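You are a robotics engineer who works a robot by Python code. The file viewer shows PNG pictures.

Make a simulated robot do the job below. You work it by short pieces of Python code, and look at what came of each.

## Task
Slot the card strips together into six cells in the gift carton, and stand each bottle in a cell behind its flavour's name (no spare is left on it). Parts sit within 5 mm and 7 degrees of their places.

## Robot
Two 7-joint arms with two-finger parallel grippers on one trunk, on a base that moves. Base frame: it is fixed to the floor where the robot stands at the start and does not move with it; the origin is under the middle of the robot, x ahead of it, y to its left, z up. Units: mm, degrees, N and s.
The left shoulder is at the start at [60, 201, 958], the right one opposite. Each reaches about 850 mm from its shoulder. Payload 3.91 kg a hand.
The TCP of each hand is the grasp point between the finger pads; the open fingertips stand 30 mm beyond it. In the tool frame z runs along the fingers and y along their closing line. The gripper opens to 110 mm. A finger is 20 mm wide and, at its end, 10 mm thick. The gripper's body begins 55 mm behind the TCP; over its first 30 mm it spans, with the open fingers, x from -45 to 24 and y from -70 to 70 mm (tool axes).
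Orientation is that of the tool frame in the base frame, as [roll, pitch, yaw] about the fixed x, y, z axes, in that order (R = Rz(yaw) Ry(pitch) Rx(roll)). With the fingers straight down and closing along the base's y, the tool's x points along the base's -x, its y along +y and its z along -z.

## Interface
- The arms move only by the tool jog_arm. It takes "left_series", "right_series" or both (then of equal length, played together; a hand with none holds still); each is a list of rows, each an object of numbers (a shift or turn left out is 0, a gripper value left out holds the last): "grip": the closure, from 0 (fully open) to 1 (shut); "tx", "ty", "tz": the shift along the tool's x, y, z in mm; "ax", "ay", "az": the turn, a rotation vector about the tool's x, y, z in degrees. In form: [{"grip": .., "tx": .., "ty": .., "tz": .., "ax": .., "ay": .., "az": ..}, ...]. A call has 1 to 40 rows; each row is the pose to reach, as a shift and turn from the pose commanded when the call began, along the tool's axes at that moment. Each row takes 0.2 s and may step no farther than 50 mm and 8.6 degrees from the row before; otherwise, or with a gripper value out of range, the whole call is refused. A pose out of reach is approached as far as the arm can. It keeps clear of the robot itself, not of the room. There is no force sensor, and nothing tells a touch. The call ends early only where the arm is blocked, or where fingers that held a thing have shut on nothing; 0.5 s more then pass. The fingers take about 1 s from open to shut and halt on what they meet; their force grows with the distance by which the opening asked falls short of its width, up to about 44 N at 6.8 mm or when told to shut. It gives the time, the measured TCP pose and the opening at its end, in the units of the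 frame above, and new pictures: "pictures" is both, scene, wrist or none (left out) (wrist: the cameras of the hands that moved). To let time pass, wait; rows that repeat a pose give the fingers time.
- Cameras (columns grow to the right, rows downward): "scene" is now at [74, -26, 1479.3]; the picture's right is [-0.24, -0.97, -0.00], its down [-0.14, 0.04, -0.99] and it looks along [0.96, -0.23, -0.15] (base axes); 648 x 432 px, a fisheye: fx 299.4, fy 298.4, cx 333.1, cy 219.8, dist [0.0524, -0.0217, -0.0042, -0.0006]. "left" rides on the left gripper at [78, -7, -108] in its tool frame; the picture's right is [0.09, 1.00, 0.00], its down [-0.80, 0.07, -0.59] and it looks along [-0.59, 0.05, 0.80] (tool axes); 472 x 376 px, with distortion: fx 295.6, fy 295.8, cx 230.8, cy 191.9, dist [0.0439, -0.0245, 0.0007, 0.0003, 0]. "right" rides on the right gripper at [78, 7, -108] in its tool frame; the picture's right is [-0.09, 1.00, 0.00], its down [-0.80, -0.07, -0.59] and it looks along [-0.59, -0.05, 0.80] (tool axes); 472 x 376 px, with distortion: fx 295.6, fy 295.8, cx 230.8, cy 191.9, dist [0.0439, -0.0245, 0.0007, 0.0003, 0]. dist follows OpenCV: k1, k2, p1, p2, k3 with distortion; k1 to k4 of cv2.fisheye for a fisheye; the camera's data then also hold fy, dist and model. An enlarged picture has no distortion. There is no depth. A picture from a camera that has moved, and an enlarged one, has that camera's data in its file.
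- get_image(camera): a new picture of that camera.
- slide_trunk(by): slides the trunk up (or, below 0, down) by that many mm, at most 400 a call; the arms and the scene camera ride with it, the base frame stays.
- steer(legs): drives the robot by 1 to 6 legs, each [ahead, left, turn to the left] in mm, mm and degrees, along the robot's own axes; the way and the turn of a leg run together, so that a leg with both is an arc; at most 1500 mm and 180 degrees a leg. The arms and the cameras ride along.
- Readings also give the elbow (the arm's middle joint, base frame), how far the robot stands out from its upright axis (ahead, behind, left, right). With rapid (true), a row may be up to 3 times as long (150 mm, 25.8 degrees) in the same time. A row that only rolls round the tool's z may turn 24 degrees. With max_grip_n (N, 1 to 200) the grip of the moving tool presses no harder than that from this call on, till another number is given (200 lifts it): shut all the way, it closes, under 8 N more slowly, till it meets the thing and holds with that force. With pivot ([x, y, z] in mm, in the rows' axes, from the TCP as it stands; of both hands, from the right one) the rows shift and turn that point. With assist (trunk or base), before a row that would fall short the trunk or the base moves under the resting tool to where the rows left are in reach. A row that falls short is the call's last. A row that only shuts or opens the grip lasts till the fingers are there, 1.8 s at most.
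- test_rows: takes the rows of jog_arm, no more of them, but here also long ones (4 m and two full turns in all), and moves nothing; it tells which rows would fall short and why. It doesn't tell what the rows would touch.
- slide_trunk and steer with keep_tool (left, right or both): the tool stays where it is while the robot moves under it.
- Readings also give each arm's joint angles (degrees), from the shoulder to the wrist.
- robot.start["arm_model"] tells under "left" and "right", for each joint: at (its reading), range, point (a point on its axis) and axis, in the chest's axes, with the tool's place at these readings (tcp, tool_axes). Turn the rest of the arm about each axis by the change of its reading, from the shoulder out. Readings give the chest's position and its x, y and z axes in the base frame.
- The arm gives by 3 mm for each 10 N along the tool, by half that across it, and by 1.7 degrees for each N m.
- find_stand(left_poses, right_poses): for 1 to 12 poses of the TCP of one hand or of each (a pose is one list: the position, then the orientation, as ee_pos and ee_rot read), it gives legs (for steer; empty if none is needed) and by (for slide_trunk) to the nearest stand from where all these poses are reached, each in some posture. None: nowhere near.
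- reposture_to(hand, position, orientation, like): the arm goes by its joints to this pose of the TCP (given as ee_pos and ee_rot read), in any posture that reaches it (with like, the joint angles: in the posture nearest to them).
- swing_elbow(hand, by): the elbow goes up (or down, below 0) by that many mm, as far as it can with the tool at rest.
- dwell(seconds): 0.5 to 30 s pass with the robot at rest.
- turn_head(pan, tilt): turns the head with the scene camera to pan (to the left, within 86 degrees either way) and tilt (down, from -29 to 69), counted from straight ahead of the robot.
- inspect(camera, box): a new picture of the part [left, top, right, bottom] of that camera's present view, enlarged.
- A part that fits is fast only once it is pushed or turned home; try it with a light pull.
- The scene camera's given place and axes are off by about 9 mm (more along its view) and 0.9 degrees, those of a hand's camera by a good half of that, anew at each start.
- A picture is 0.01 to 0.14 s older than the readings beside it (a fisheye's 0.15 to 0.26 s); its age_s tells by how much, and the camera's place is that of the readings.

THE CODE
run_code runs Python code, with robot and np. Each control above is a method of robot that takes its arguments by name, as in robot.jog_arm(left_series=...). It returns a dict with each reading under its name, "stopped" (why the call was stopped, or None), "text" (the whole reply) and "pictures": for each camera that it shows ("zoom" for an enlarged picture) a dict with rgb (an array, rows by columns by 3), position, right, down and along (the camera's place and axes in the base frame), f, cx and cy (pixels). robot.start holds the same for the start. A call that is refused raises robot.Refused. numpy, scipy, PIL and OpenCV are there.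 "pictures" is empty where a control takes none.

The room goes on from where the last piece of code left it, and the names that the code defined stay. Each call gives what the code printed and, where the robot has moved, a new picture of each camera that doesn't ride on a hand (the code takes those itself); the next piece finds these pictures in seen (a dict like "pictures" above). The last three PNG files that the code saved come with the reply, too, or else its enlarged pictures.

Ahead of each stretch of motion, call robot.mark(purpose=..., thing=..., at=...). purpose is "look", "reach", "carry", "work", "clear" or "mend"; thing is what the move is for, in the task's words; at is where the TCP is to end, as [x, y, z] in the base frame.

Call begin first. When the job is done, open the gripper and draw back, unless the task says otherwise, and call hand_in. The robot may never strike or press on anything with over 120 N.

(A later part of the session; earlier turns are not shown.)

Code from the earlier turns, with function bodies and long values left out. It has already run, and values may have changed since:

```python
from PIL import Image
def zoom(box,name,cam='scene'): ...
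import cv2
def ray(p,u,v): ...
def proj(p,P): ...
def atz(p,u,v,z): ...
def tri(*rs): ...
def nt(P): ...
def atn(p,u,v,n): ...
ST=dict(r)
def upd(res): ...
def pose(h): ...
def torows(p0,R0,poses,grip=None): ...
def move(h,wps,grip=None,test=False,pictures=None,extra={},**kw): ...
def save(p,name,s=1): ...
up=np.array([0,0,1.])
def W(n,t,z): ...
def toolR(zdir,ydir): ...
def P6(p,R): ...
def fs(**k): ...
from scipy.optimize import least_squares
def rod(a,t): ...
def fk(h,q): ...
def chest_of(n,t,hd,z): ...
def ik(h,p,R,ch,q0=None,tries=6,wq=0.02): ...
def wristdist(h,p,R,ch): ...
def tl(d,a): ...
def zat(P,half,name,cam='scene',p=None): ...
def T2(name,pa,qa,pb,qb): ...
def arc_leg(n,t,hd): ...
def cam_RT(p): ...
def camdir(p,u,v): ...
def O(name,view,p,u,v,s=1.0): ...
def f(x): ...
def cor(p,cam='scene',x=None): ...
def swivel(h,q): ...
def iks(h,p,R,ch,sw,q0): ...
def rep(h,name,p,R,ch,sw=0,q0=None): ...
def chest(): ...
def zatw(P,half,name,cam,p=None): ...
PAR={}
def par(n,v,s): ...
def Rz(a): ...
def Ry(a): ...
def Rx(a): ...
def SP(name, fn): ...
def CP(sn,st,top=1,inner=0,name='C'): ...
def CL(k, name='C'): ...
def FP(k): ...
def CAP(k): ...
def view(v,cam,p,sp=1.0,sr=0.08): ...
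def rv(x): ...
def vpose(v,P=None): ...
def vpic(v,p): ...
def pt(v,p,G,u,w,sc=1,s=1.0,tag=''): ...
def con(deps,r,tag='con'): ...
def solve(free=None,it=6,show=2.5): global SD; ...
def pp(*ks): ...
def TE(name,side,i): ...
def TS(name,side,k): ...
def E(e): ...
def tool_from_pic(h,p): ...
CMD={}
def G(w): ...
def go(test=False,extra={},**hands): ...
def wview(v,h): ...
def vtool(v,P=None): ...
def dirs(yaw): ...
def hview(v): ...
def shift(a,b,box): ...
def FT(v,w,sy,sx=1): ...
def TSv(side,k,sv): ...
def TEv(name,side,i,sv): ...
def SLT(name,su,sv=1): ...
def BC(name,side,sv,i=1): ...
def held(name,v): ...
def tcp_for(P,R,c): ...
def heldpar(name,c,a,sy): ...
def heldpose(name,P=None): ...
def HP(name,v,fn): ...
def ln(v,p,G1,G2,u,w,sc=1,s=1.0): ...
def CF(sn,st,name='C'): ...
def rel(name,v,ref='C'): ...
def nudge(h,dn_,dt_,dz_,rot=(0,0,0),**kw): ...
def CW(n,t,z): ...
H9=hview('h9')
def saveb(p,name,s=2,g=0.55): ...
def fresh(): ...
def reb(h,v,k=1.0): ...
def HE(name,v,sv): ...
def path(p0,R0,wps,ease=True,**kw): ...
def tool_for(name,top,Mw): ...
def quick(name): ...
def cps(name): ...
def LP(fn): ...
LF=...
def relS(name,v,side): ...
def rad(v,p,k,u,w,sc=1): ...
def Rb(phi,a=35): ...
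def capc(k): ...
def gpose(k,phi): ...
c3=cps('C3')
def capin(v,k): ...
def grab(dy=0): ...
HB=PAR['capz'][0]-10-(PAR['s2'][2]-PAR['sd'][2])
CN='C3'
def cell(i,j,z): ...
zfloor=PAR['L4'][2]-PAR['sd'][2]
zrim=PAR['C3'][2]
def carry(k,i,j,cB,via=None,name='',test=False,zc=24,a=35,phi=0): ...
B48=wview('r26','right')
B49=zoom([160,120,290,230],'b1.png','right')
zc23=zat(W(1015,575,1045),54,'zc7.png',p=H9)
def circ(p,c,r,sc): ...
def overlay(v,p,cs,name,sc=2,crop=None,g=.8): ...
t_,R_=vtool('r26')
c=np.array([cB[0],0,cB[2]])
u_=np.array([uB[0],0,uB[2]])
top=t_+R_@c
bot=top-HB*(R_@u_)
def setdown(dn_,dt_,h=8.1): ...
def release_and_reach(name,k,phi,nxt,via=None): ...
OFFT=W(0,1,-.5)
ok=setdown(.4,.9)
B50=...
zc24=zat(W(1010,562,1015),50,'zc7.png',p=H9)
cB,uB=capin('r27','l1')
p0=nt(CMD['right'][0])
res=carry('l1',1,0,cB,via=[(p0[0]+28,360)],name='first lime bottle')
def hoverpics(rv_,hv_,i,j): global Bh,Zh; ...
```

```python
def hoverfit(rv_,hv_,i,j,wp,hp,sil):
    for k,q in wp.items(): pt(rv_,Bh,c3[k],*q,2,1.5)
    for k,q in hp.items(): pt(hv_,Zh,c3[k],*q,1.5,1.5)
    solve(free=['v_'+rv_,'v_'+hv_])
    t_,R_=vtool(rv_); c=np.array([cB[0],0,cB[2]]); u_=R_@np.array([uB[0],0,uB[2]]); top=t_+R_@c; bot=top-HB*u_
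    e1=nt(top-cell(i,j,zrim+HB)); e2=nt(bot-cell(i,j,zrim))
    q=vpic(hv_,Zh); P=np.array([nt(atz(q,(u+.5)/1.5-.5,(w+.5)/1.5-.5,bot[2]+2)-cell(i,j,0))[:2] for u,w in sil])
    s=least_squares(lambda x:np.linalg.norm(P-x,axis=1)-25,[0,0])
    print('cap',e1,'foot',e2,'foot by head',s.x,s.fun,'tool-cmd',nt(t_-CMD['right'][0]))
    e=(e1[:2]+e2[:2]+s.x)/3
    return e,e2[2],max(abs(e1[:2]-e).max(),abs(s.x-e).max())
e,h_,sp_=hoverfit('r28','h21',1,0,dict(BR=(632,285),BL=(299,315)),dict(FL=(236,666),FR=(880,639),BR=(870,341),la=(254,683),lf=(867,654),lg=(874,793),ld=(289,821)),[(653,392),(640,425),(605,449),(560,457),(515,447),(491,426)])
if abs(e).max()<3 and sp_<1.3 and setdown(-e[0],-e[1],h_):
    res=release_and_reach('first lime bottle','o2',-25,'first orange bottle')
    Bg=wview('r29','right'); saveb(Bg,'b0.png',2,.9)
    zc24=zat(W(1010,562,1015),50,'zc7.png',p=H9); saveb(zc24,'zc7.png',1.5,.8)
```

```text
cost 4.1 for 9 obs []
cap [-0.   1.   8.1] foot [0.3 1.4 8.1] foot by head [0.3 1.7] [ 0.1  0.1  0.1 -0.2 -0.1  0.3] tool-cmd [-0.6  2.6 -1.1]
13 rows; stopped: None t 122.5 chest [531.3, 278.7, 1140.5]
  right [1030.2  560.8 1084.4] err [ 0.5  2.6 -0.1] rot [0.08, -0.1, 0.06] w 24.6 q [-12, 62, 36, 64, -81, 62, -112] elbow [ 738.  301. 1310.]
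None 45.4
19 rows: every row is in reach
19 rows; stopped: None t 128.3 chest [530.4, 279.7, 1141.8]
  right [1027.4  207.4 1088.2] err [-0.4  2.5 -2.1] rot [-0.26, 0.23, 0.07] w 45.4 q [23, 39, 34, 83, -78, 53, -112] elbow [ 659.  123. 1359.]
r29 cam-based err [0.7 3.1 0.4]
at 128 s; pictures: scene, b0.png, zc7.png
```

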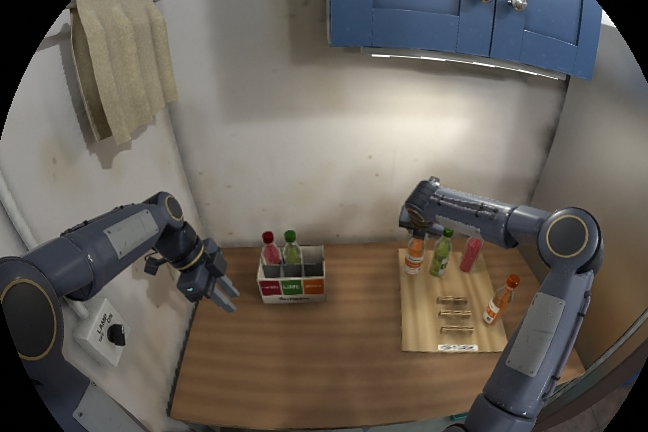

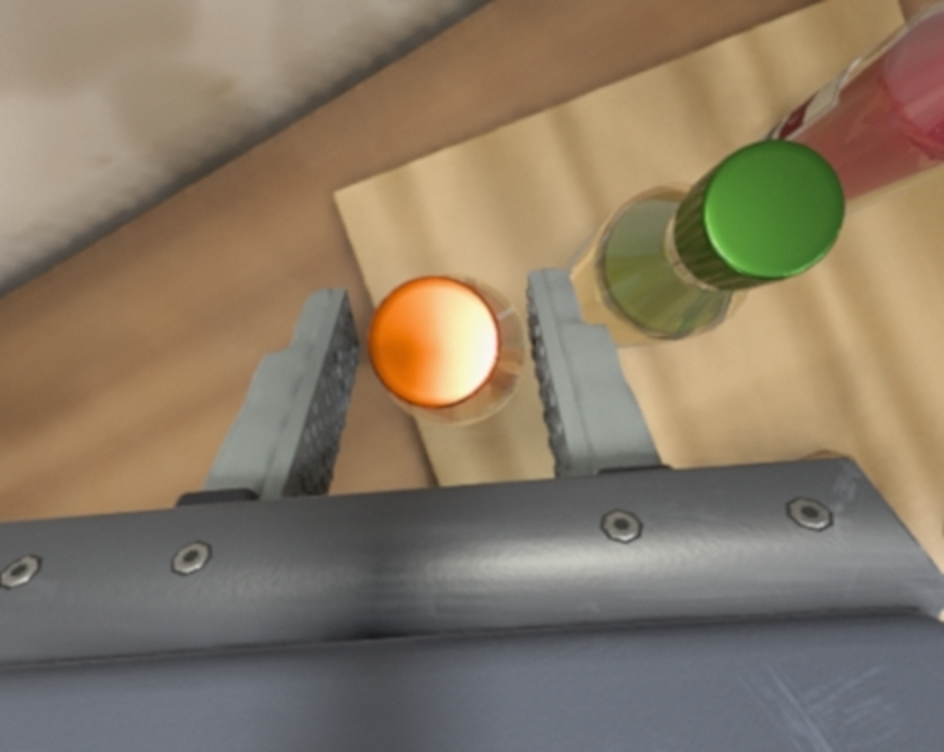

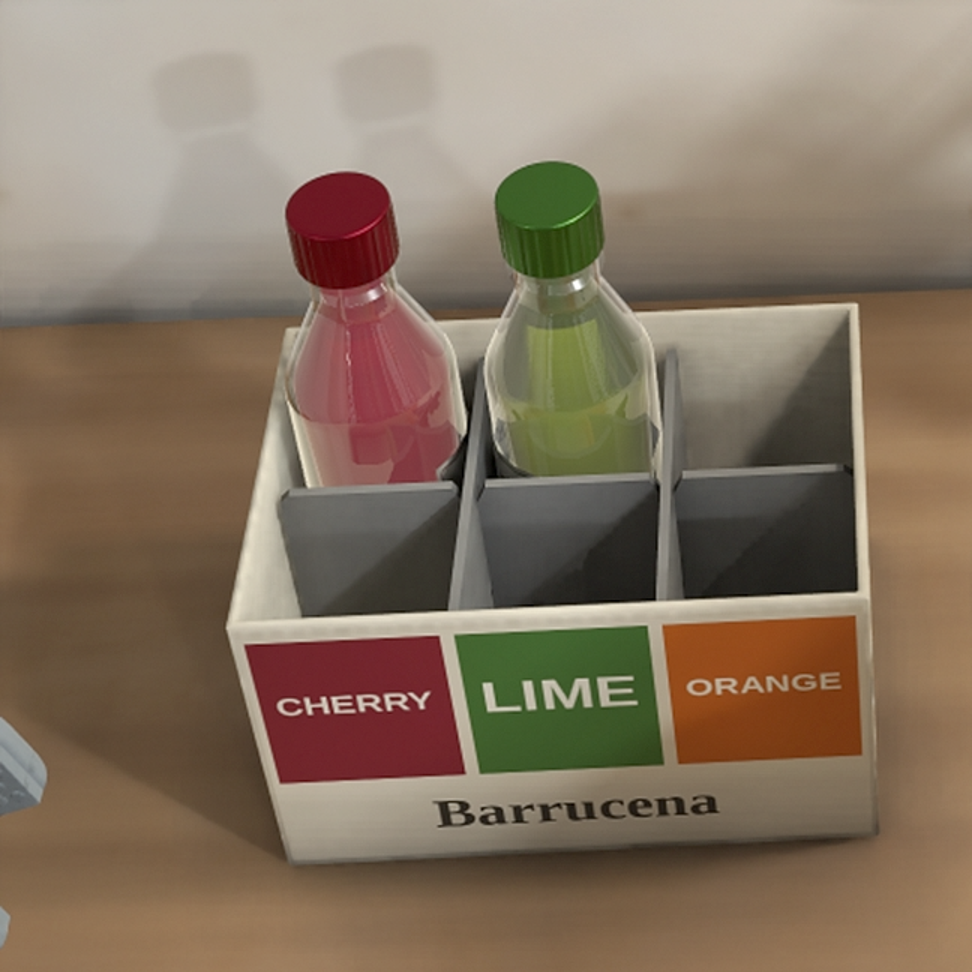

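```python
pt('r29',Bg,CAP('o2'),434,341,2,1.5);pt('r29',Bg,CAP('l2'),775,209,2,1.5)
solve(free=['v_r29','l2','o2']); cB,uB=capin('r29','o2')
OFFT=W(0,1.7,-.5); OFFC=W(-.3,2.3,-1.2)
res=grab(cB[1]); assert 22<res['right_width']<28
p0=nt(CMD['right'][0])
res=carry('o2',1,-1,cB,via=[(p0[0]+1,345)],name='first orange bottle')
hoverpics('r30','h22',1,-1)
```

```text
cost 7.3 for 15 obs []
cap in tool [ 1.5  0.  12.5] tilt 34.87 0.31 tool-cmd [-1.1  1.8 -0.9]
None 24.7 [1027.1  207.2 1087.8]
16 rows: every row is in reach
16 rows; stopped: None t 133.0 chest [530.5, 279.8, 1141.6]
  right [1028.3  502.8 1195.6] err [-0.7  2.9 -1.8] rot [0.08, 0.3, -0.24] w 24.7 q [-9, 51, 40, 61, -73, 71, -125] elbow [ 713.  261. 1355.]
r30 cam-based err [-1.3  4.5 -1.4]
at 133 s; pictures: scene, b0.png, zc7.png
```

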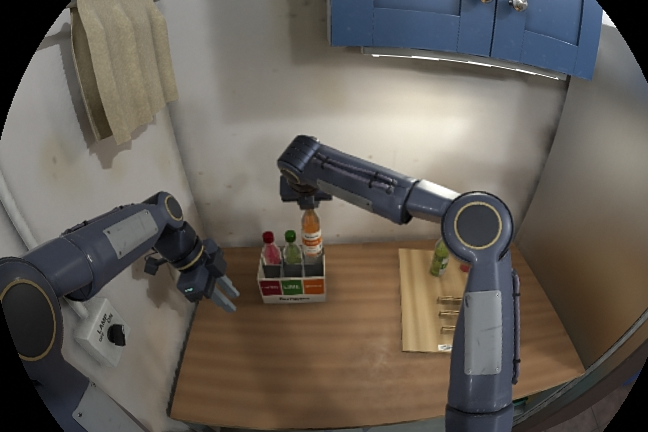

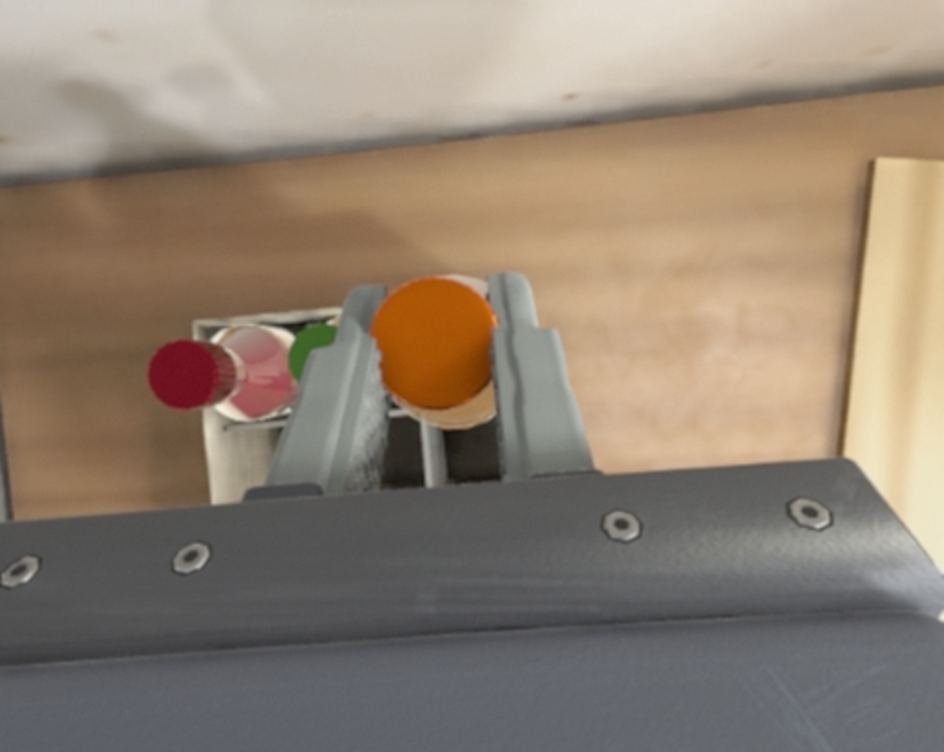

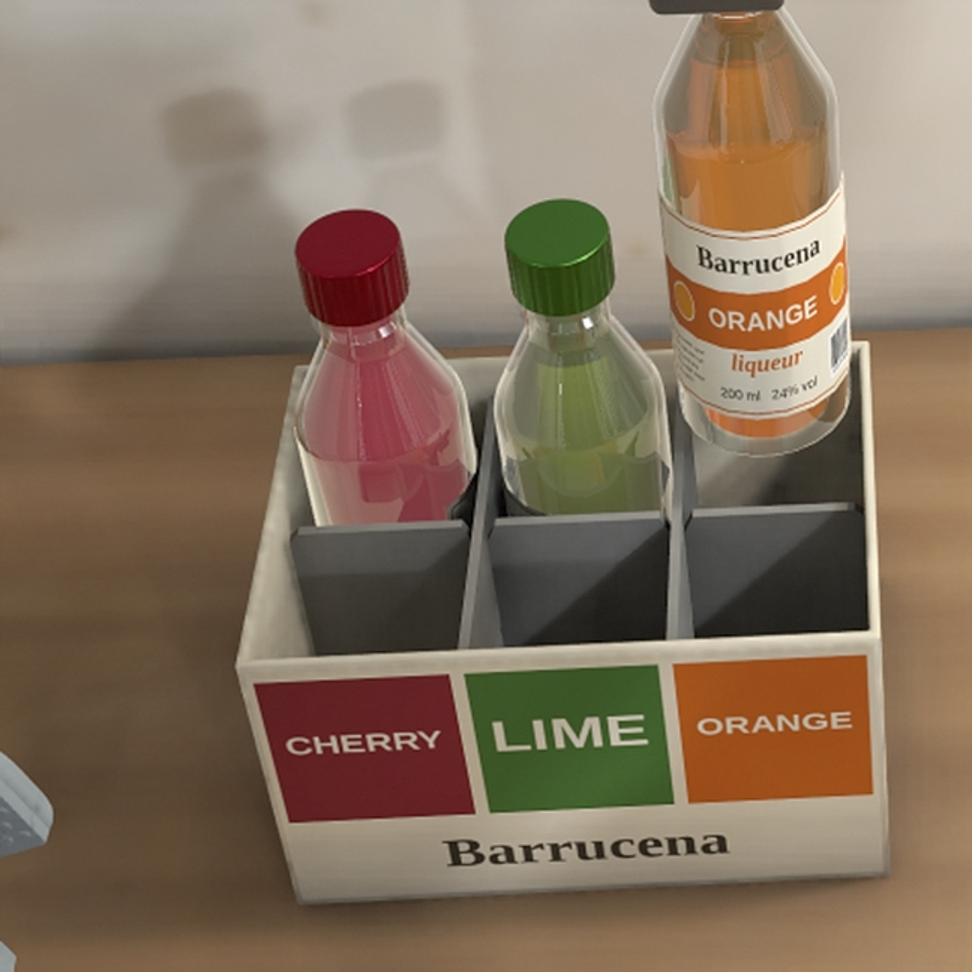

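```python
ln('r30',Bh,c3['BL'],c3['FL'],211,502,2,1.5); ln('r30',Bh,c3['BL'],c3['BR'],340,307,2,1.5)
e,h_,sp_=hoverfit('r30','h22',1,-1,dict(BL=(192,320)),dict(FL=(235,667),FR=(879,640),BR=(870,342),la=(253,684),lf=(867,655),lg=(873,794),ld=(288,823)),[(851,392),(838,424),(805,449),(762,457),(718,446),(690,421)])
if abs(e).max()<3 and sp_<1.3 and setdown(-e[0],-e[1],h_):
    res=release_and_reach('first orange bottle','c2',-50,'second cherry bottle')
    Bg=wview('r31','right'); saveb(Bg,'b0.png',2,.9)
    zc24=zat(W(1010,562,1015),50,'zc7.png',p=H9); saveb(zc24,'zc7.png',1.5,.8)
```

```text
cost 3.4 for 10 obs []
cap [-1.   1.1  7.4] foot [-1.6  1.2  7.4] foot by head [-1.7  0.5] [ 0.2 -0.4  0.2  0.2 -0.2  0. ] tool-cmd [-1.2  3.4 -1.8]
13 rows; stopped: None t 135.8 chest [530.5, 279.7, 1142.1]
  right [1029.5  499.7 1083. ] err [-1.   0.7 -1.7] rot [-0.0, 0.2, 0.2] w 24.7 q [-4, 56, 36, 72, -81, 59, -113] elbow [ 732.  254. 1325.]
None 45.5
22 rows: every row is in reach
22 rows; stopped: None t 141.5 chest [529.5, 279.7, 1142.0]
  right [1023.4   24.6 1090.7] err [0.8 1.8 0.4] rot [0.13, 0.0, 0.16] w 45.5 q [34, 40, 28, 70, -73, 57, -111] elbow [ 645.   89. 1345.]
r31 cam-based err [-0.   2.2 -0.9]
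at 141 s; pictures: scene, b0.png, zc7.png
```

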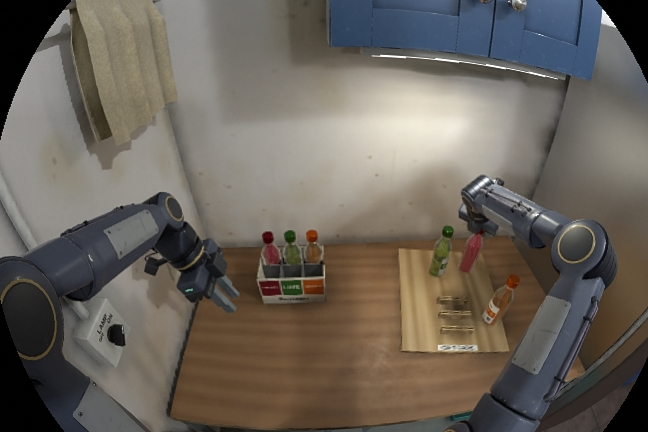

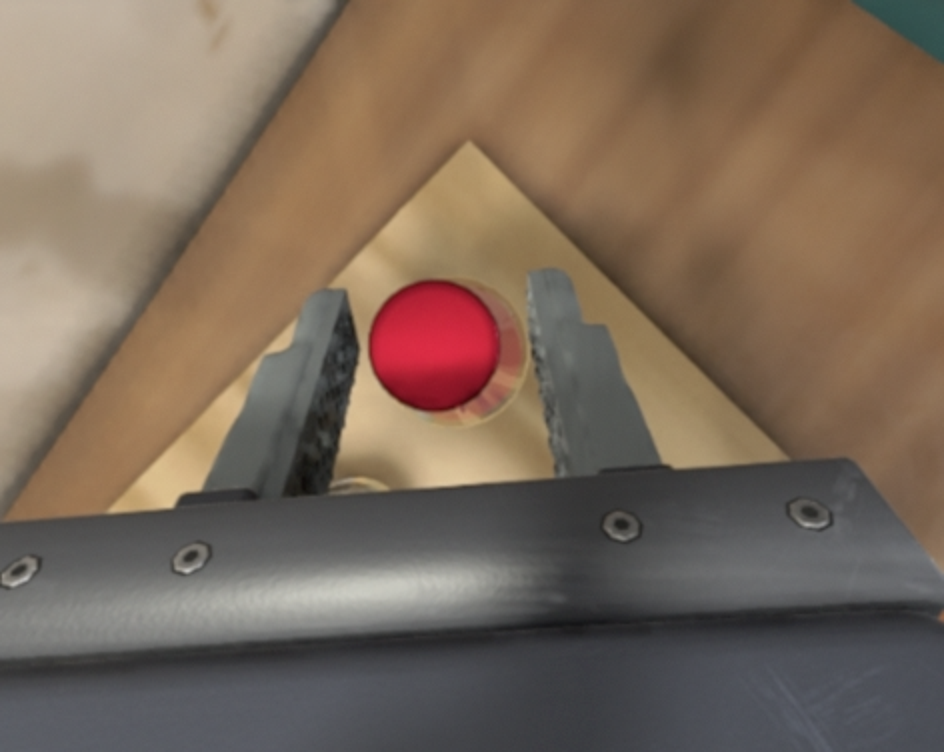

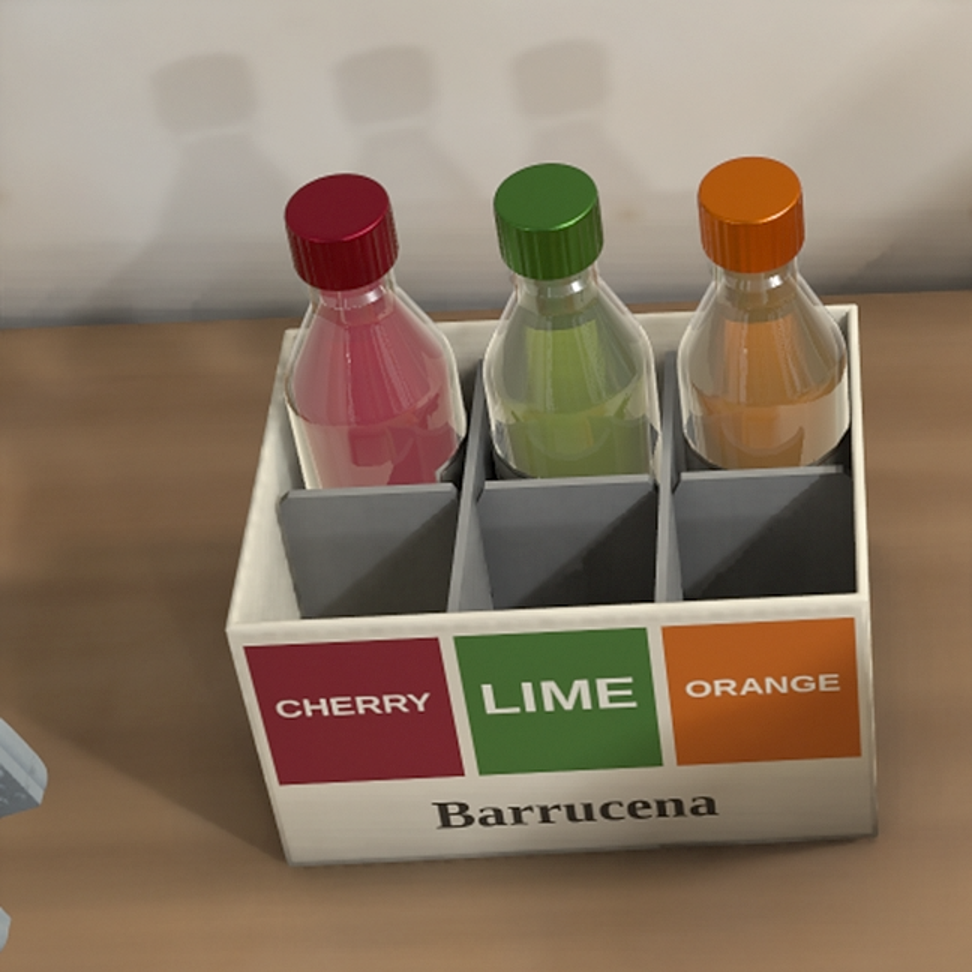

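```python
pt('r31',Bg,CAP('c2'),434,345,2,1.5)
solve(free=['v_r31','c2']); cB,uB=capin('r31','c2')
R_=Rb(26); rep('right','hov',cell(-1,1,1203)-R_.apply([0,0,12]),R_,chest(),-50,ST['right_joint angles'])
d=carry('c2',-1,1,cB,via=[(930,108,1178),(942,420)],phi=26,test=True)
R1=d['wps'][-1][1]; p0,R0=CMD['right']
print(robot.test_rows(right_series=torows(p0,R0,[(w_[0],w_[1]) for w_ in d['wps']]+[(d['wps'][-1][0]-up*114,R1)]))['text'])
```

```text
cost 2.2 for 6 obs []
cap in tool [ 0.4 -0.1 12.5] tilt 34.97 -0.20 tool-cmd [-0.2  2.  -0.3]
hov err 0.0 [ -17.   52.   41.   61.  -64.   64. -143.] sw -50 elbow [ 704.  299. 1363.] wrist [ 866.  565. 1381.]
24 rows: every row is in reach
every row is in reach
at 141 s; pictures: scene
```

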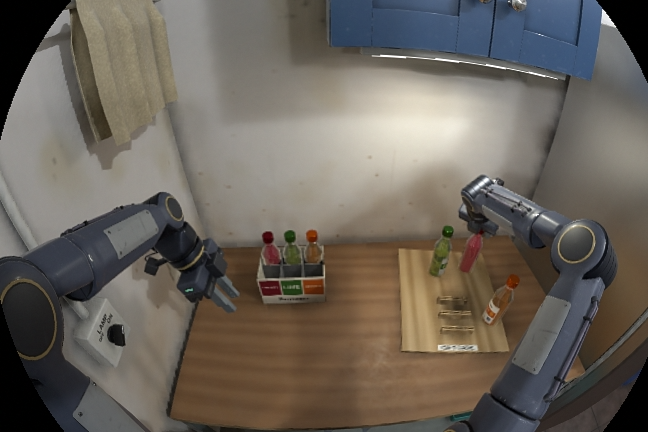

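```python
res=grab(cB[1]); assert 22<res['right_width']<28
res=carry('c2',-1,1,cB,via=[(930,108,1178),(942,420)],phi=26,name='second cherry bottle')
hoverpics('r32','h23',-1,1)
zz=zat(W(900,630,1180),80,'zz.png',p=H9)
```

```text
None 24.8 [1024.5   25.1 1089.2]
24 rows: every row is in reach
24 rows; stopped: None t 148.1 chest [529.7, 279.4, 1139.6]
  right [ 971.2  615.6 1197.5] err [ 0.1  1.2 -0.6] rot [0.02, 0.34, -0.09] w 24.6 q [-12, 55, 50, 63, -73, 67, -140] elbow [ 719.  291. 1345.]
r32 cam-based err [-0.5  3.2 -0.2]
at 148 s; pictures: scene, b0.png, zc7.png, zz.png
```

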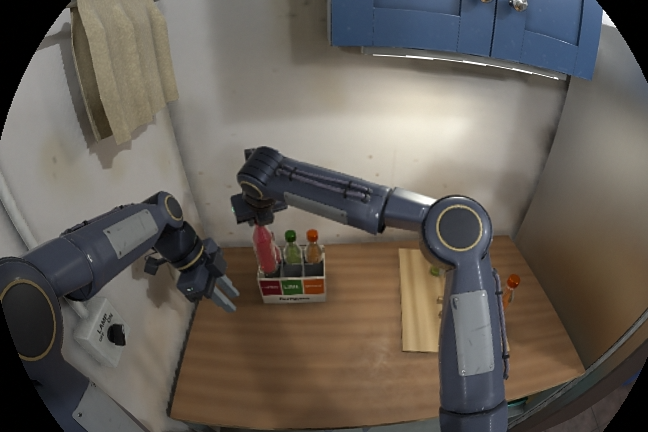

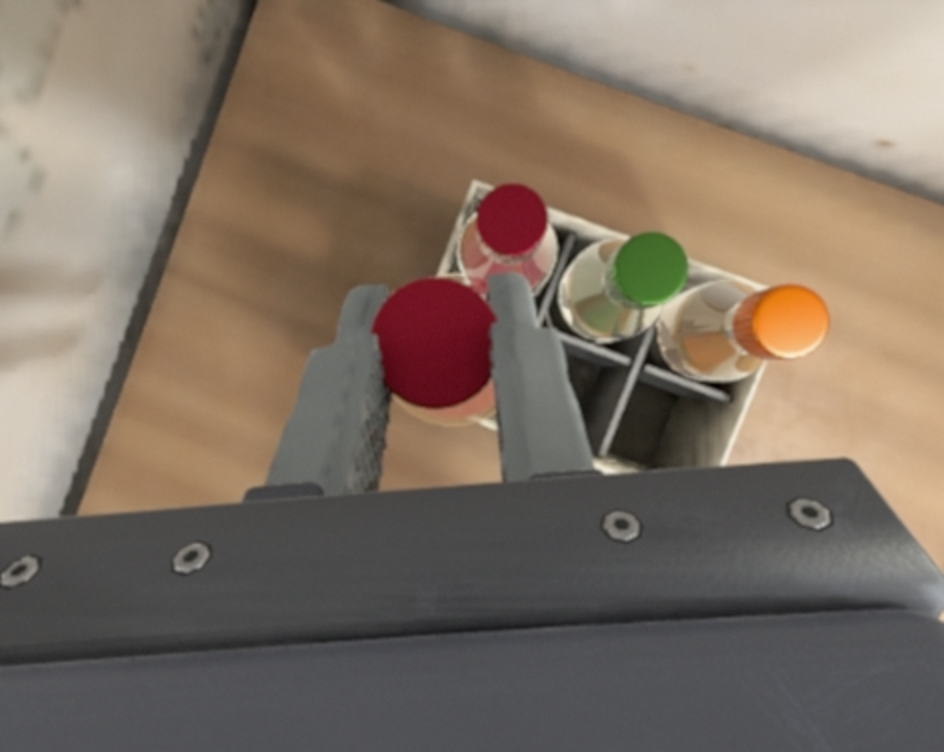

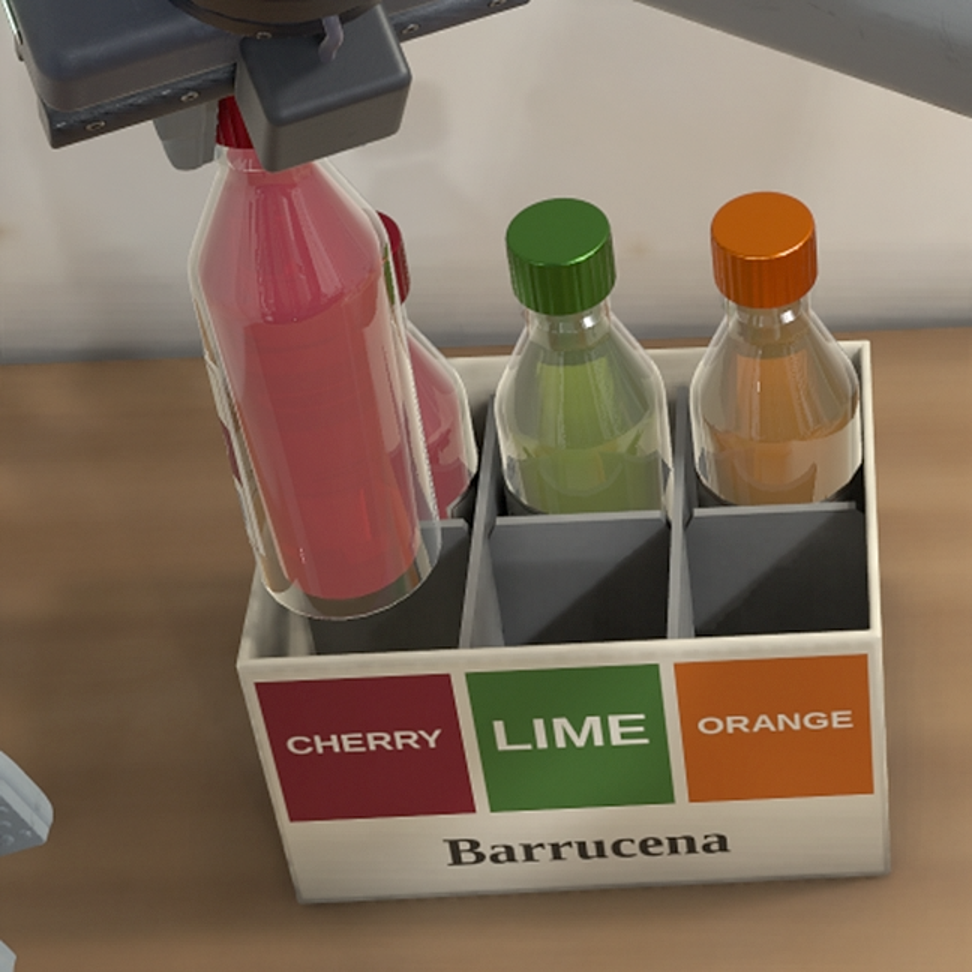

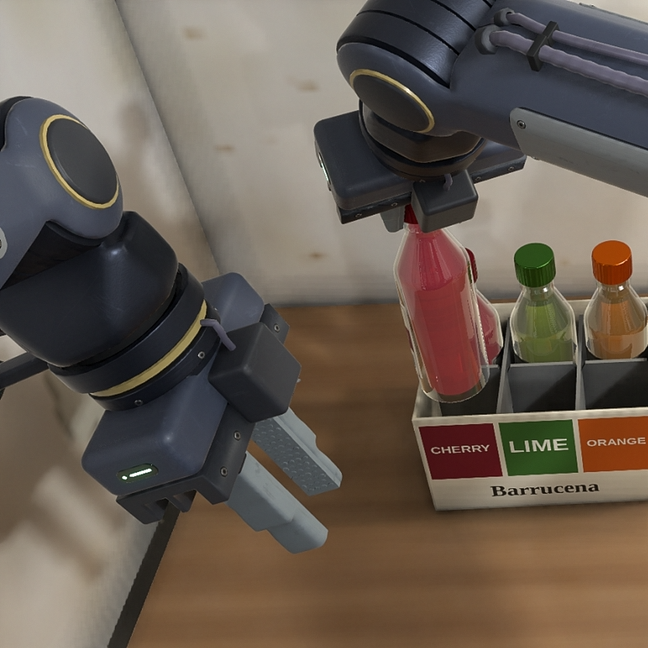

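```python
ln('r32',Bh,c3['BR'],c3['FR'],726,463,2,1.5); ln('r32',Bh,c3['BL'],c3['BR'],760,283,2,1.5); ln('r32',Bh,c3['BL'],c3['FL'],437,272,2,1.5)
e,h_,sp_=hoverfit('r32','h23',-1,1,dict(BL=(473,179)),dict(FL=(236,666),FR=(880,639),BR=(870,341),la=(254,683),lf=(867,654),lg=(874,793),ld=(289,821)),[(441,548),(428,581),(392,607),(340,619),(295,609),(268,588)])
if abs(e).max()<3 and sp_<1.3 and setdown(-e[0],-e[1],h_):
    res=release_and_reach('second cherry bottle','l2',-35,'second lime bottle')
    Bg=wview('r33','right'); saveb(Bg,'b0.png',2,.9)
    zc24=zat(W(1010,562,1015),50,'zc7.png',p=H9); saveb(zc24,'zc7.png',1.5,.8)
```

```text
cost 3.5 for 11 obs []
cap [ 0.3 -0.2  8.7] foot [-0.5 -0.   8.7] foot by head [-0.1  0.8] [-0.2  0.5  0.1 -0.2 -0.4  0.5] tool-cmd [ 0.1  2.1 -0.5]
13 rows; stopped: None t 150.7 chest [529.6, 279.5, 1139.8]
  right [ 970.4  616.1 1084.6] err [-0.8  2.   0.7] rot [0.18, 0.2, -0.03] w 24.6 q [-8, 60, 44, 75, -81, 54, -128] elbow [ 742.  283. 1313.]
None 45.5
22 rows: every row is in reach
22 rows; stopped: None t 157.2 chest [530.3, 279.1, 1140.4]
  right [1017.3  128.  1090.1] err [ 0.9  0.3 -0.2] rot [-0.2, 0.14, 0.23] w 45.5 q [30, 36, 32, 82, -76, 54, -110] elbow [ 638.  102. 1365.]
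r33 cam-based err [-0.2  1.8  1.1]
at 157 s; pictures: scene, b0.png, zc7.png
```

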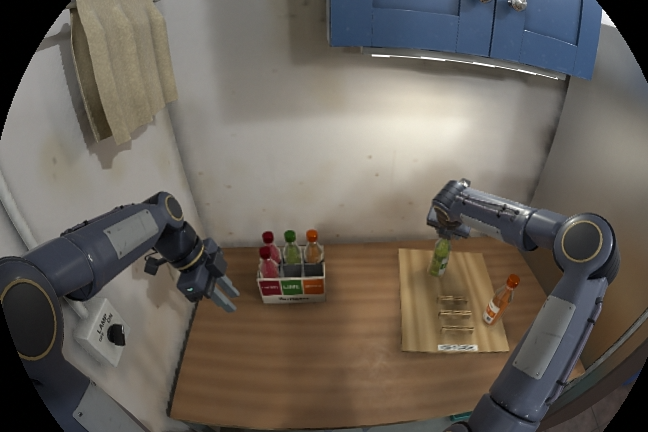

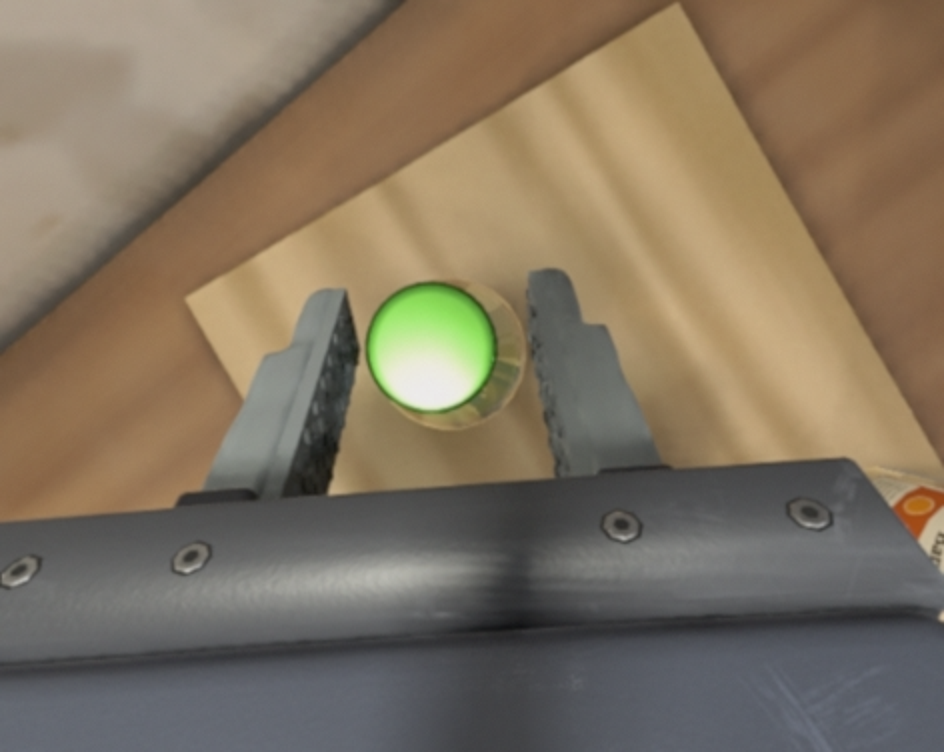

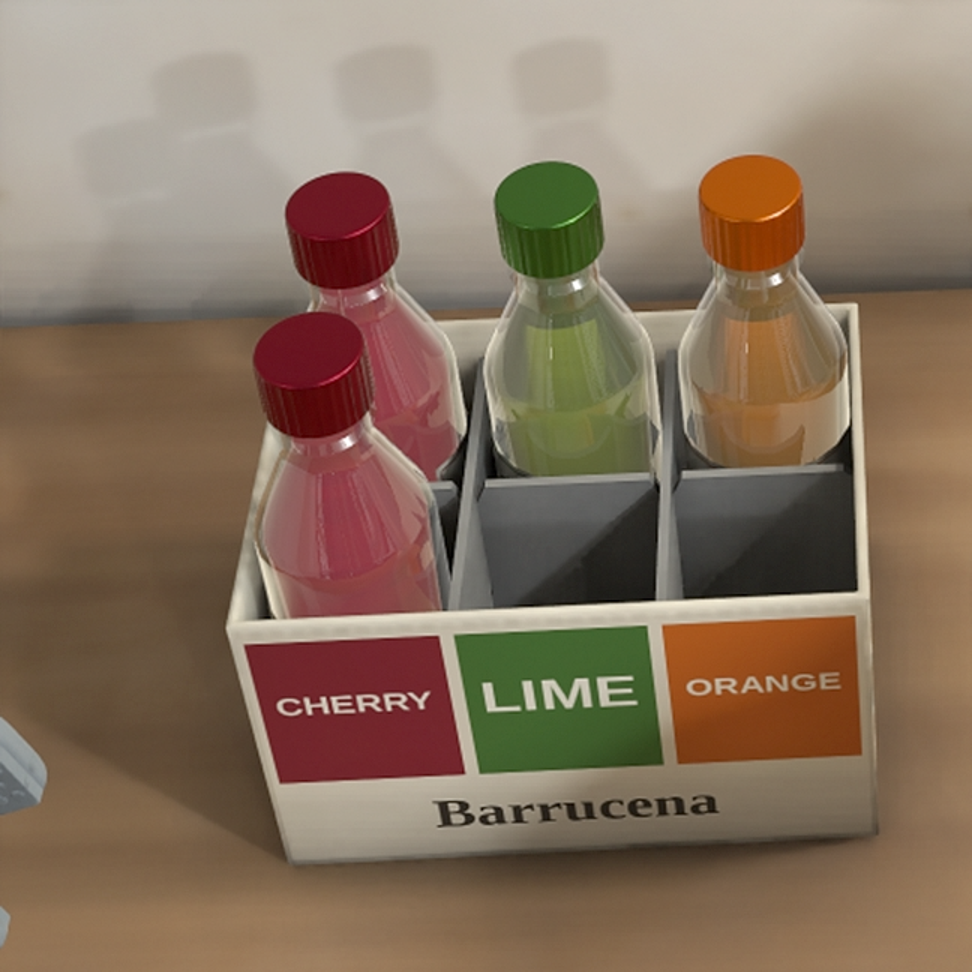

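```python
pt('r33',Bg,CAP('l2'),431,347,2,1.5)
solve(free=['v_r33','l2']); cB,uB=capin('r33','l2')
res=grab(cB[1]); assert 22<res['right_width']<28
OFFC=W(-.5,2.5,-1.0)
res=carry('l2',-1,0,cB,via=[(948,370)],phi=10,name='second lime bottle')
hoverpics('r34','h24',-1,0)
```

```text
cost 3.6 for 8 obs []
cap in tool [-0.4 -1.  12.8] tilt 34.94 0.19 tool-cmd [-0.5  1.   0.4]
None 24.7 [1017.6  128.7 1090.3]
20 rows: every row is in reach
20 rows; stopped: None t 163.2 chest [530.6, 279.5, 1141.8]
  right [ 970.8  559.9 1197.9] err [-0.4  2.6 -0.6] rot [-0.18, 0.07, -0.21] w 24.7 q [-10, 50, 47, 70, -76, 70, -123] elbow [ 708.  265. 1362.]
r34 cam-based err [-0.2  3.1 -0.9]
at 163 s; pictures: scene, b0.png, zc7.png
```

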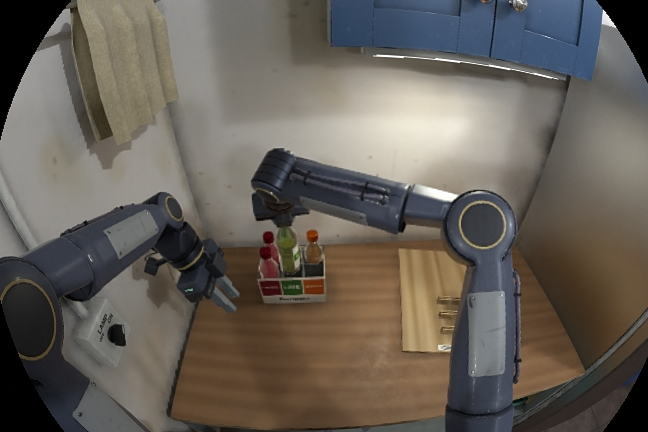

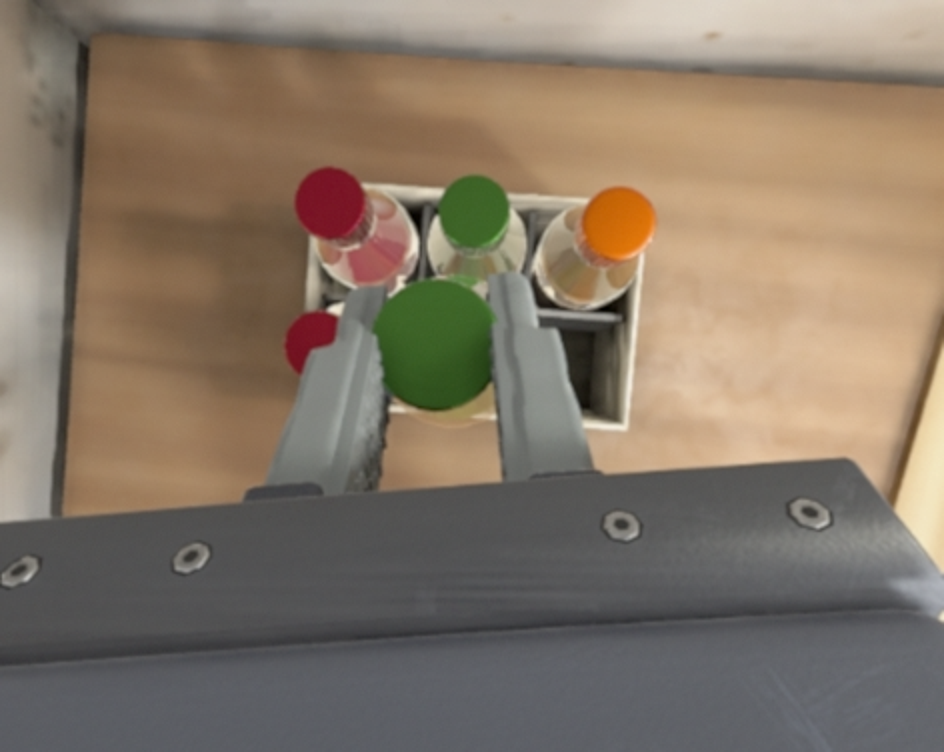

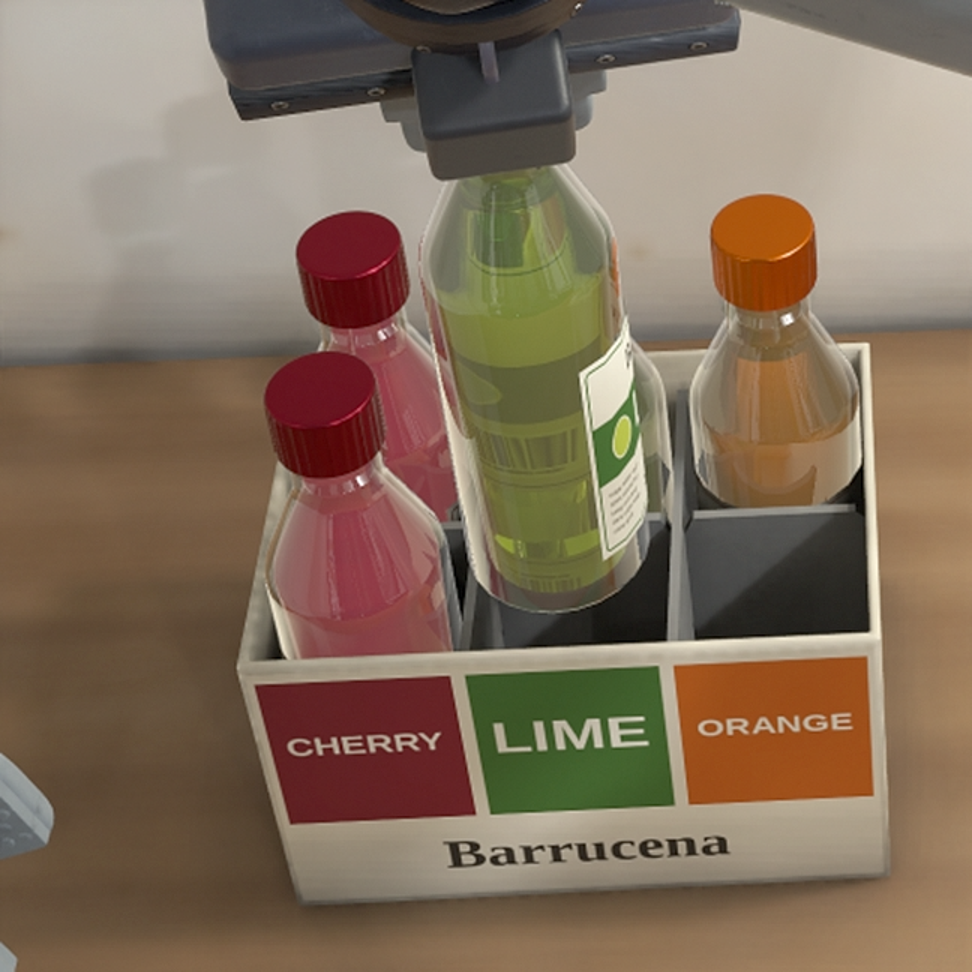

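```python
ln('r34',Bh,c3['BL'],c3['BR'],370,183,2,1.5); ln('r34',Bh,c3['BL'],c3['BR'],585,198,2,1.5); ln('r34',Bh,c3['BL'],c3['FL'],306,300,2,1.5)
e,h_,sp_=hoverfit('r34','h24',-1,0,dict(FR=(628,430)),dict(FL=(236,668),FR=(880,641),BR=(870,343),la=(255,685),lf=(867,656),lg=(874,795),ld=(289,824)),[(649,537),(637,571),(602,599),(553,612),(508,603),(478,581)])
if abs(e).max()<3 and sp_<1.3 and setdown(-e[0],-e[1],h_):
    res=release_and_reach('second lime bottle','o1',-75,'second orange bottle')
    Bg=wview('r35','right'); saveb(Bg,'b0.png',2,.9)
    zc24=zat(W(1010,562,1015),50,'zc7.png',p=H9); saveb(zc24,'zc7.png',1.5,.8)
```

```text
cost 3.1 for 11 obs []
cap [0.5 0.2 8.2] foot [ 0.3 -0.1  8.2] foot by head [0.6 1.1] [ 0.4  0.1 -0.2  0.1 -0.2  0.5] tool-cmd [ 0.   2.8 -0.8]
13 rows; stopped: None t 165.9 chest [530.1, 279.3, 1140.1]
  right [ 970.6  558.6 1083. ] err [-0.1  1.7 -2. ] rot [0.0, 0.0, 0.3] w 24.7 q [-6, 55, 41, 81, -84, 59, -111] elbow [ 728.  261. 1330.]
None 45.5
24 rows: every row is in reach
24 rows; stopped: None t 172.3 chest [529.8, 280.4, 1141.3]
  right [ 823.1   21.5 1089.4] err [-0.2  2.1 -0.9] rot [-0.02, 0.08, -0.06] w 45.5 q [39, 15, 22, 107, -72, 57, -77] elbow [ 533.  115. 1432.]
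r35 cam-based err [0.4 3.  0.1]
at 172 s; pictures: scene, b0.png, zc7.png
```

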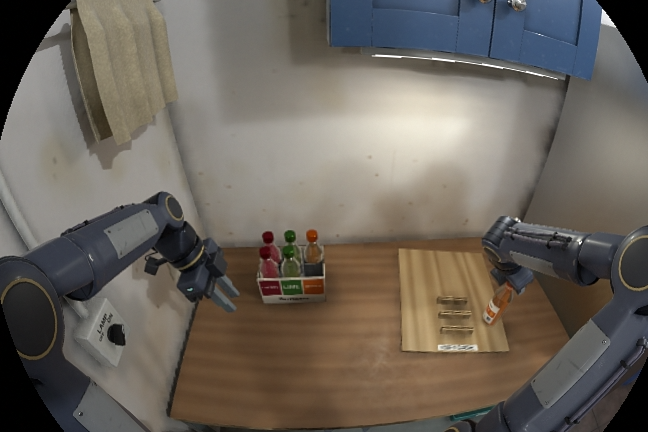

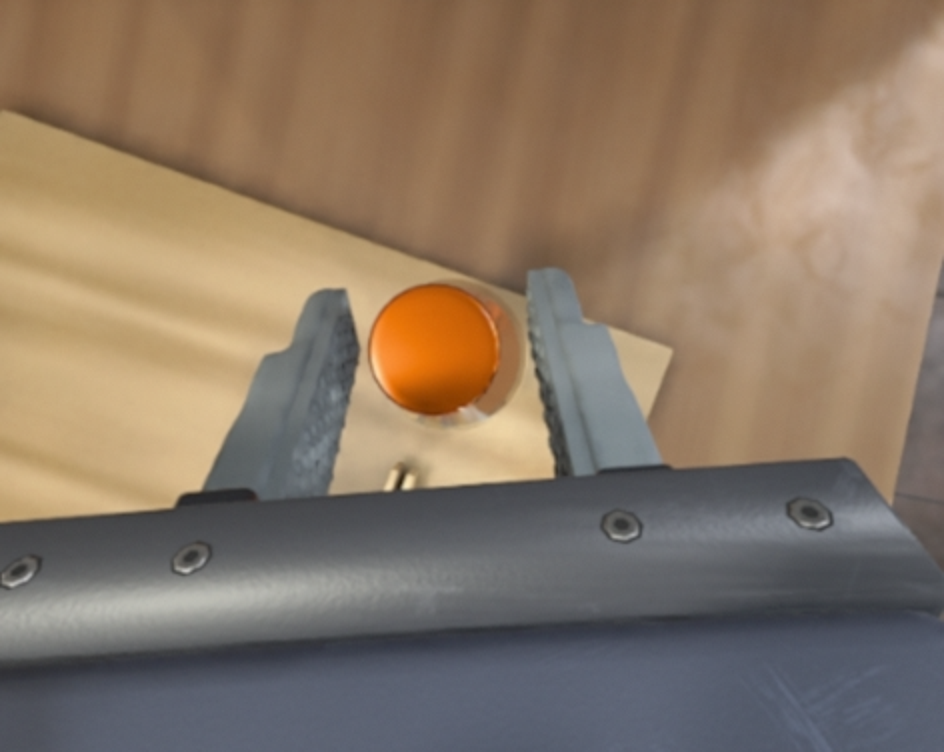

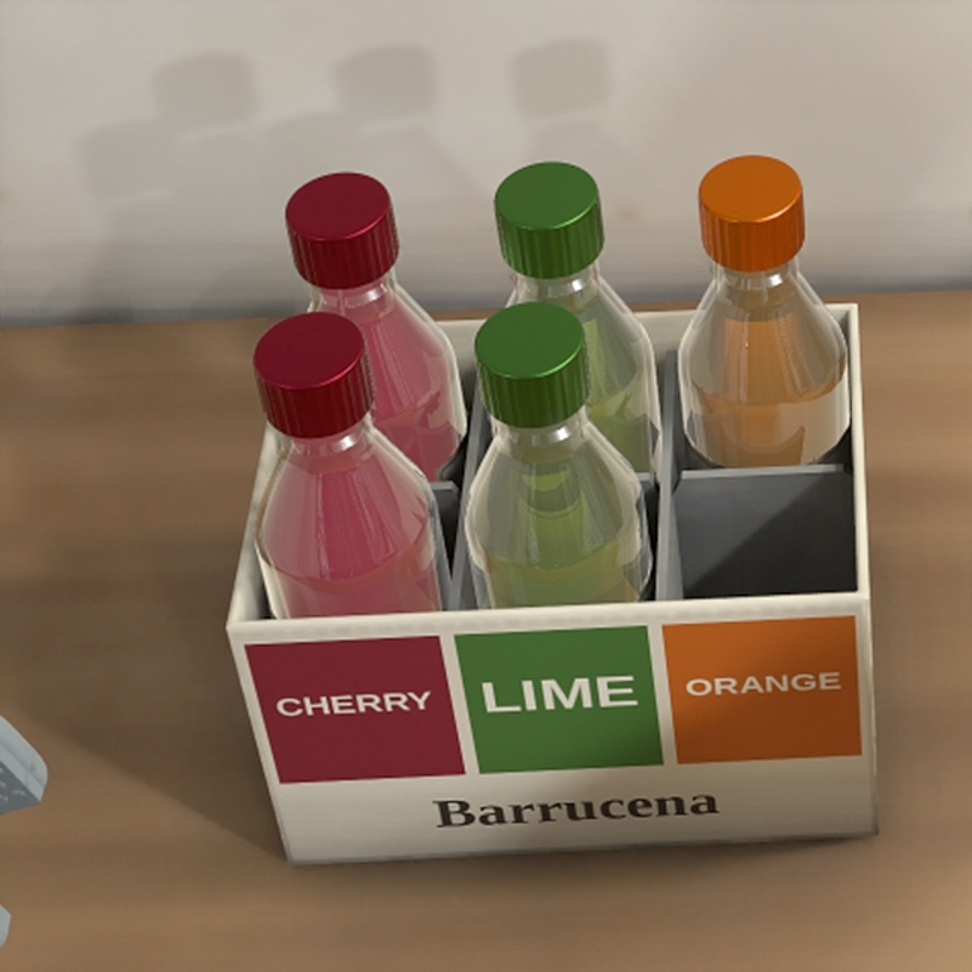

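```python
pt('r35',Bg,CAP('o1'),434,349,2,1.5);pt('r35',Bg,FP('trNR'),674,350,2,2)
solve(free=['v_r35','o1']); cB,uB=capin('r35','o1')
res=grab(cB[1]); assert 22<res['right_width']<28
OFFC=W(-.3,2.8,-1.0)
res=carry('o1',-1,-1,cB,via=[(912,300)],phi=-10,name='second orange bottle')
hoverpics('r36','h25',-1,-1)
```

```text
cost 3.9 for 9 obs []
cap in tool [-0.1 -0.2 11.9] tilt 34.99 0.05 tool-cmd [-0.1  1.7 -0.5]
None 24.3 [ 822.7   21.3 1089.1]
21 rows: every row is in reach
21 rows; stopped: None t 178.7 chest [530.6, 279.9, 1141.7]
  right [ 970.9  502.3 1197.2] err [-0.4  1.8 -0.5] rot [-0.11, 0.32, 0.09] w 24.3 q [-9, 46, 43, 72, -77, 77, -107] elbow [ 692.  252. 1375.]
r36 cam-based err [-1.4  1.  -0.1]
at 179 s; pictures: scene, b0.png, zc7.png
```

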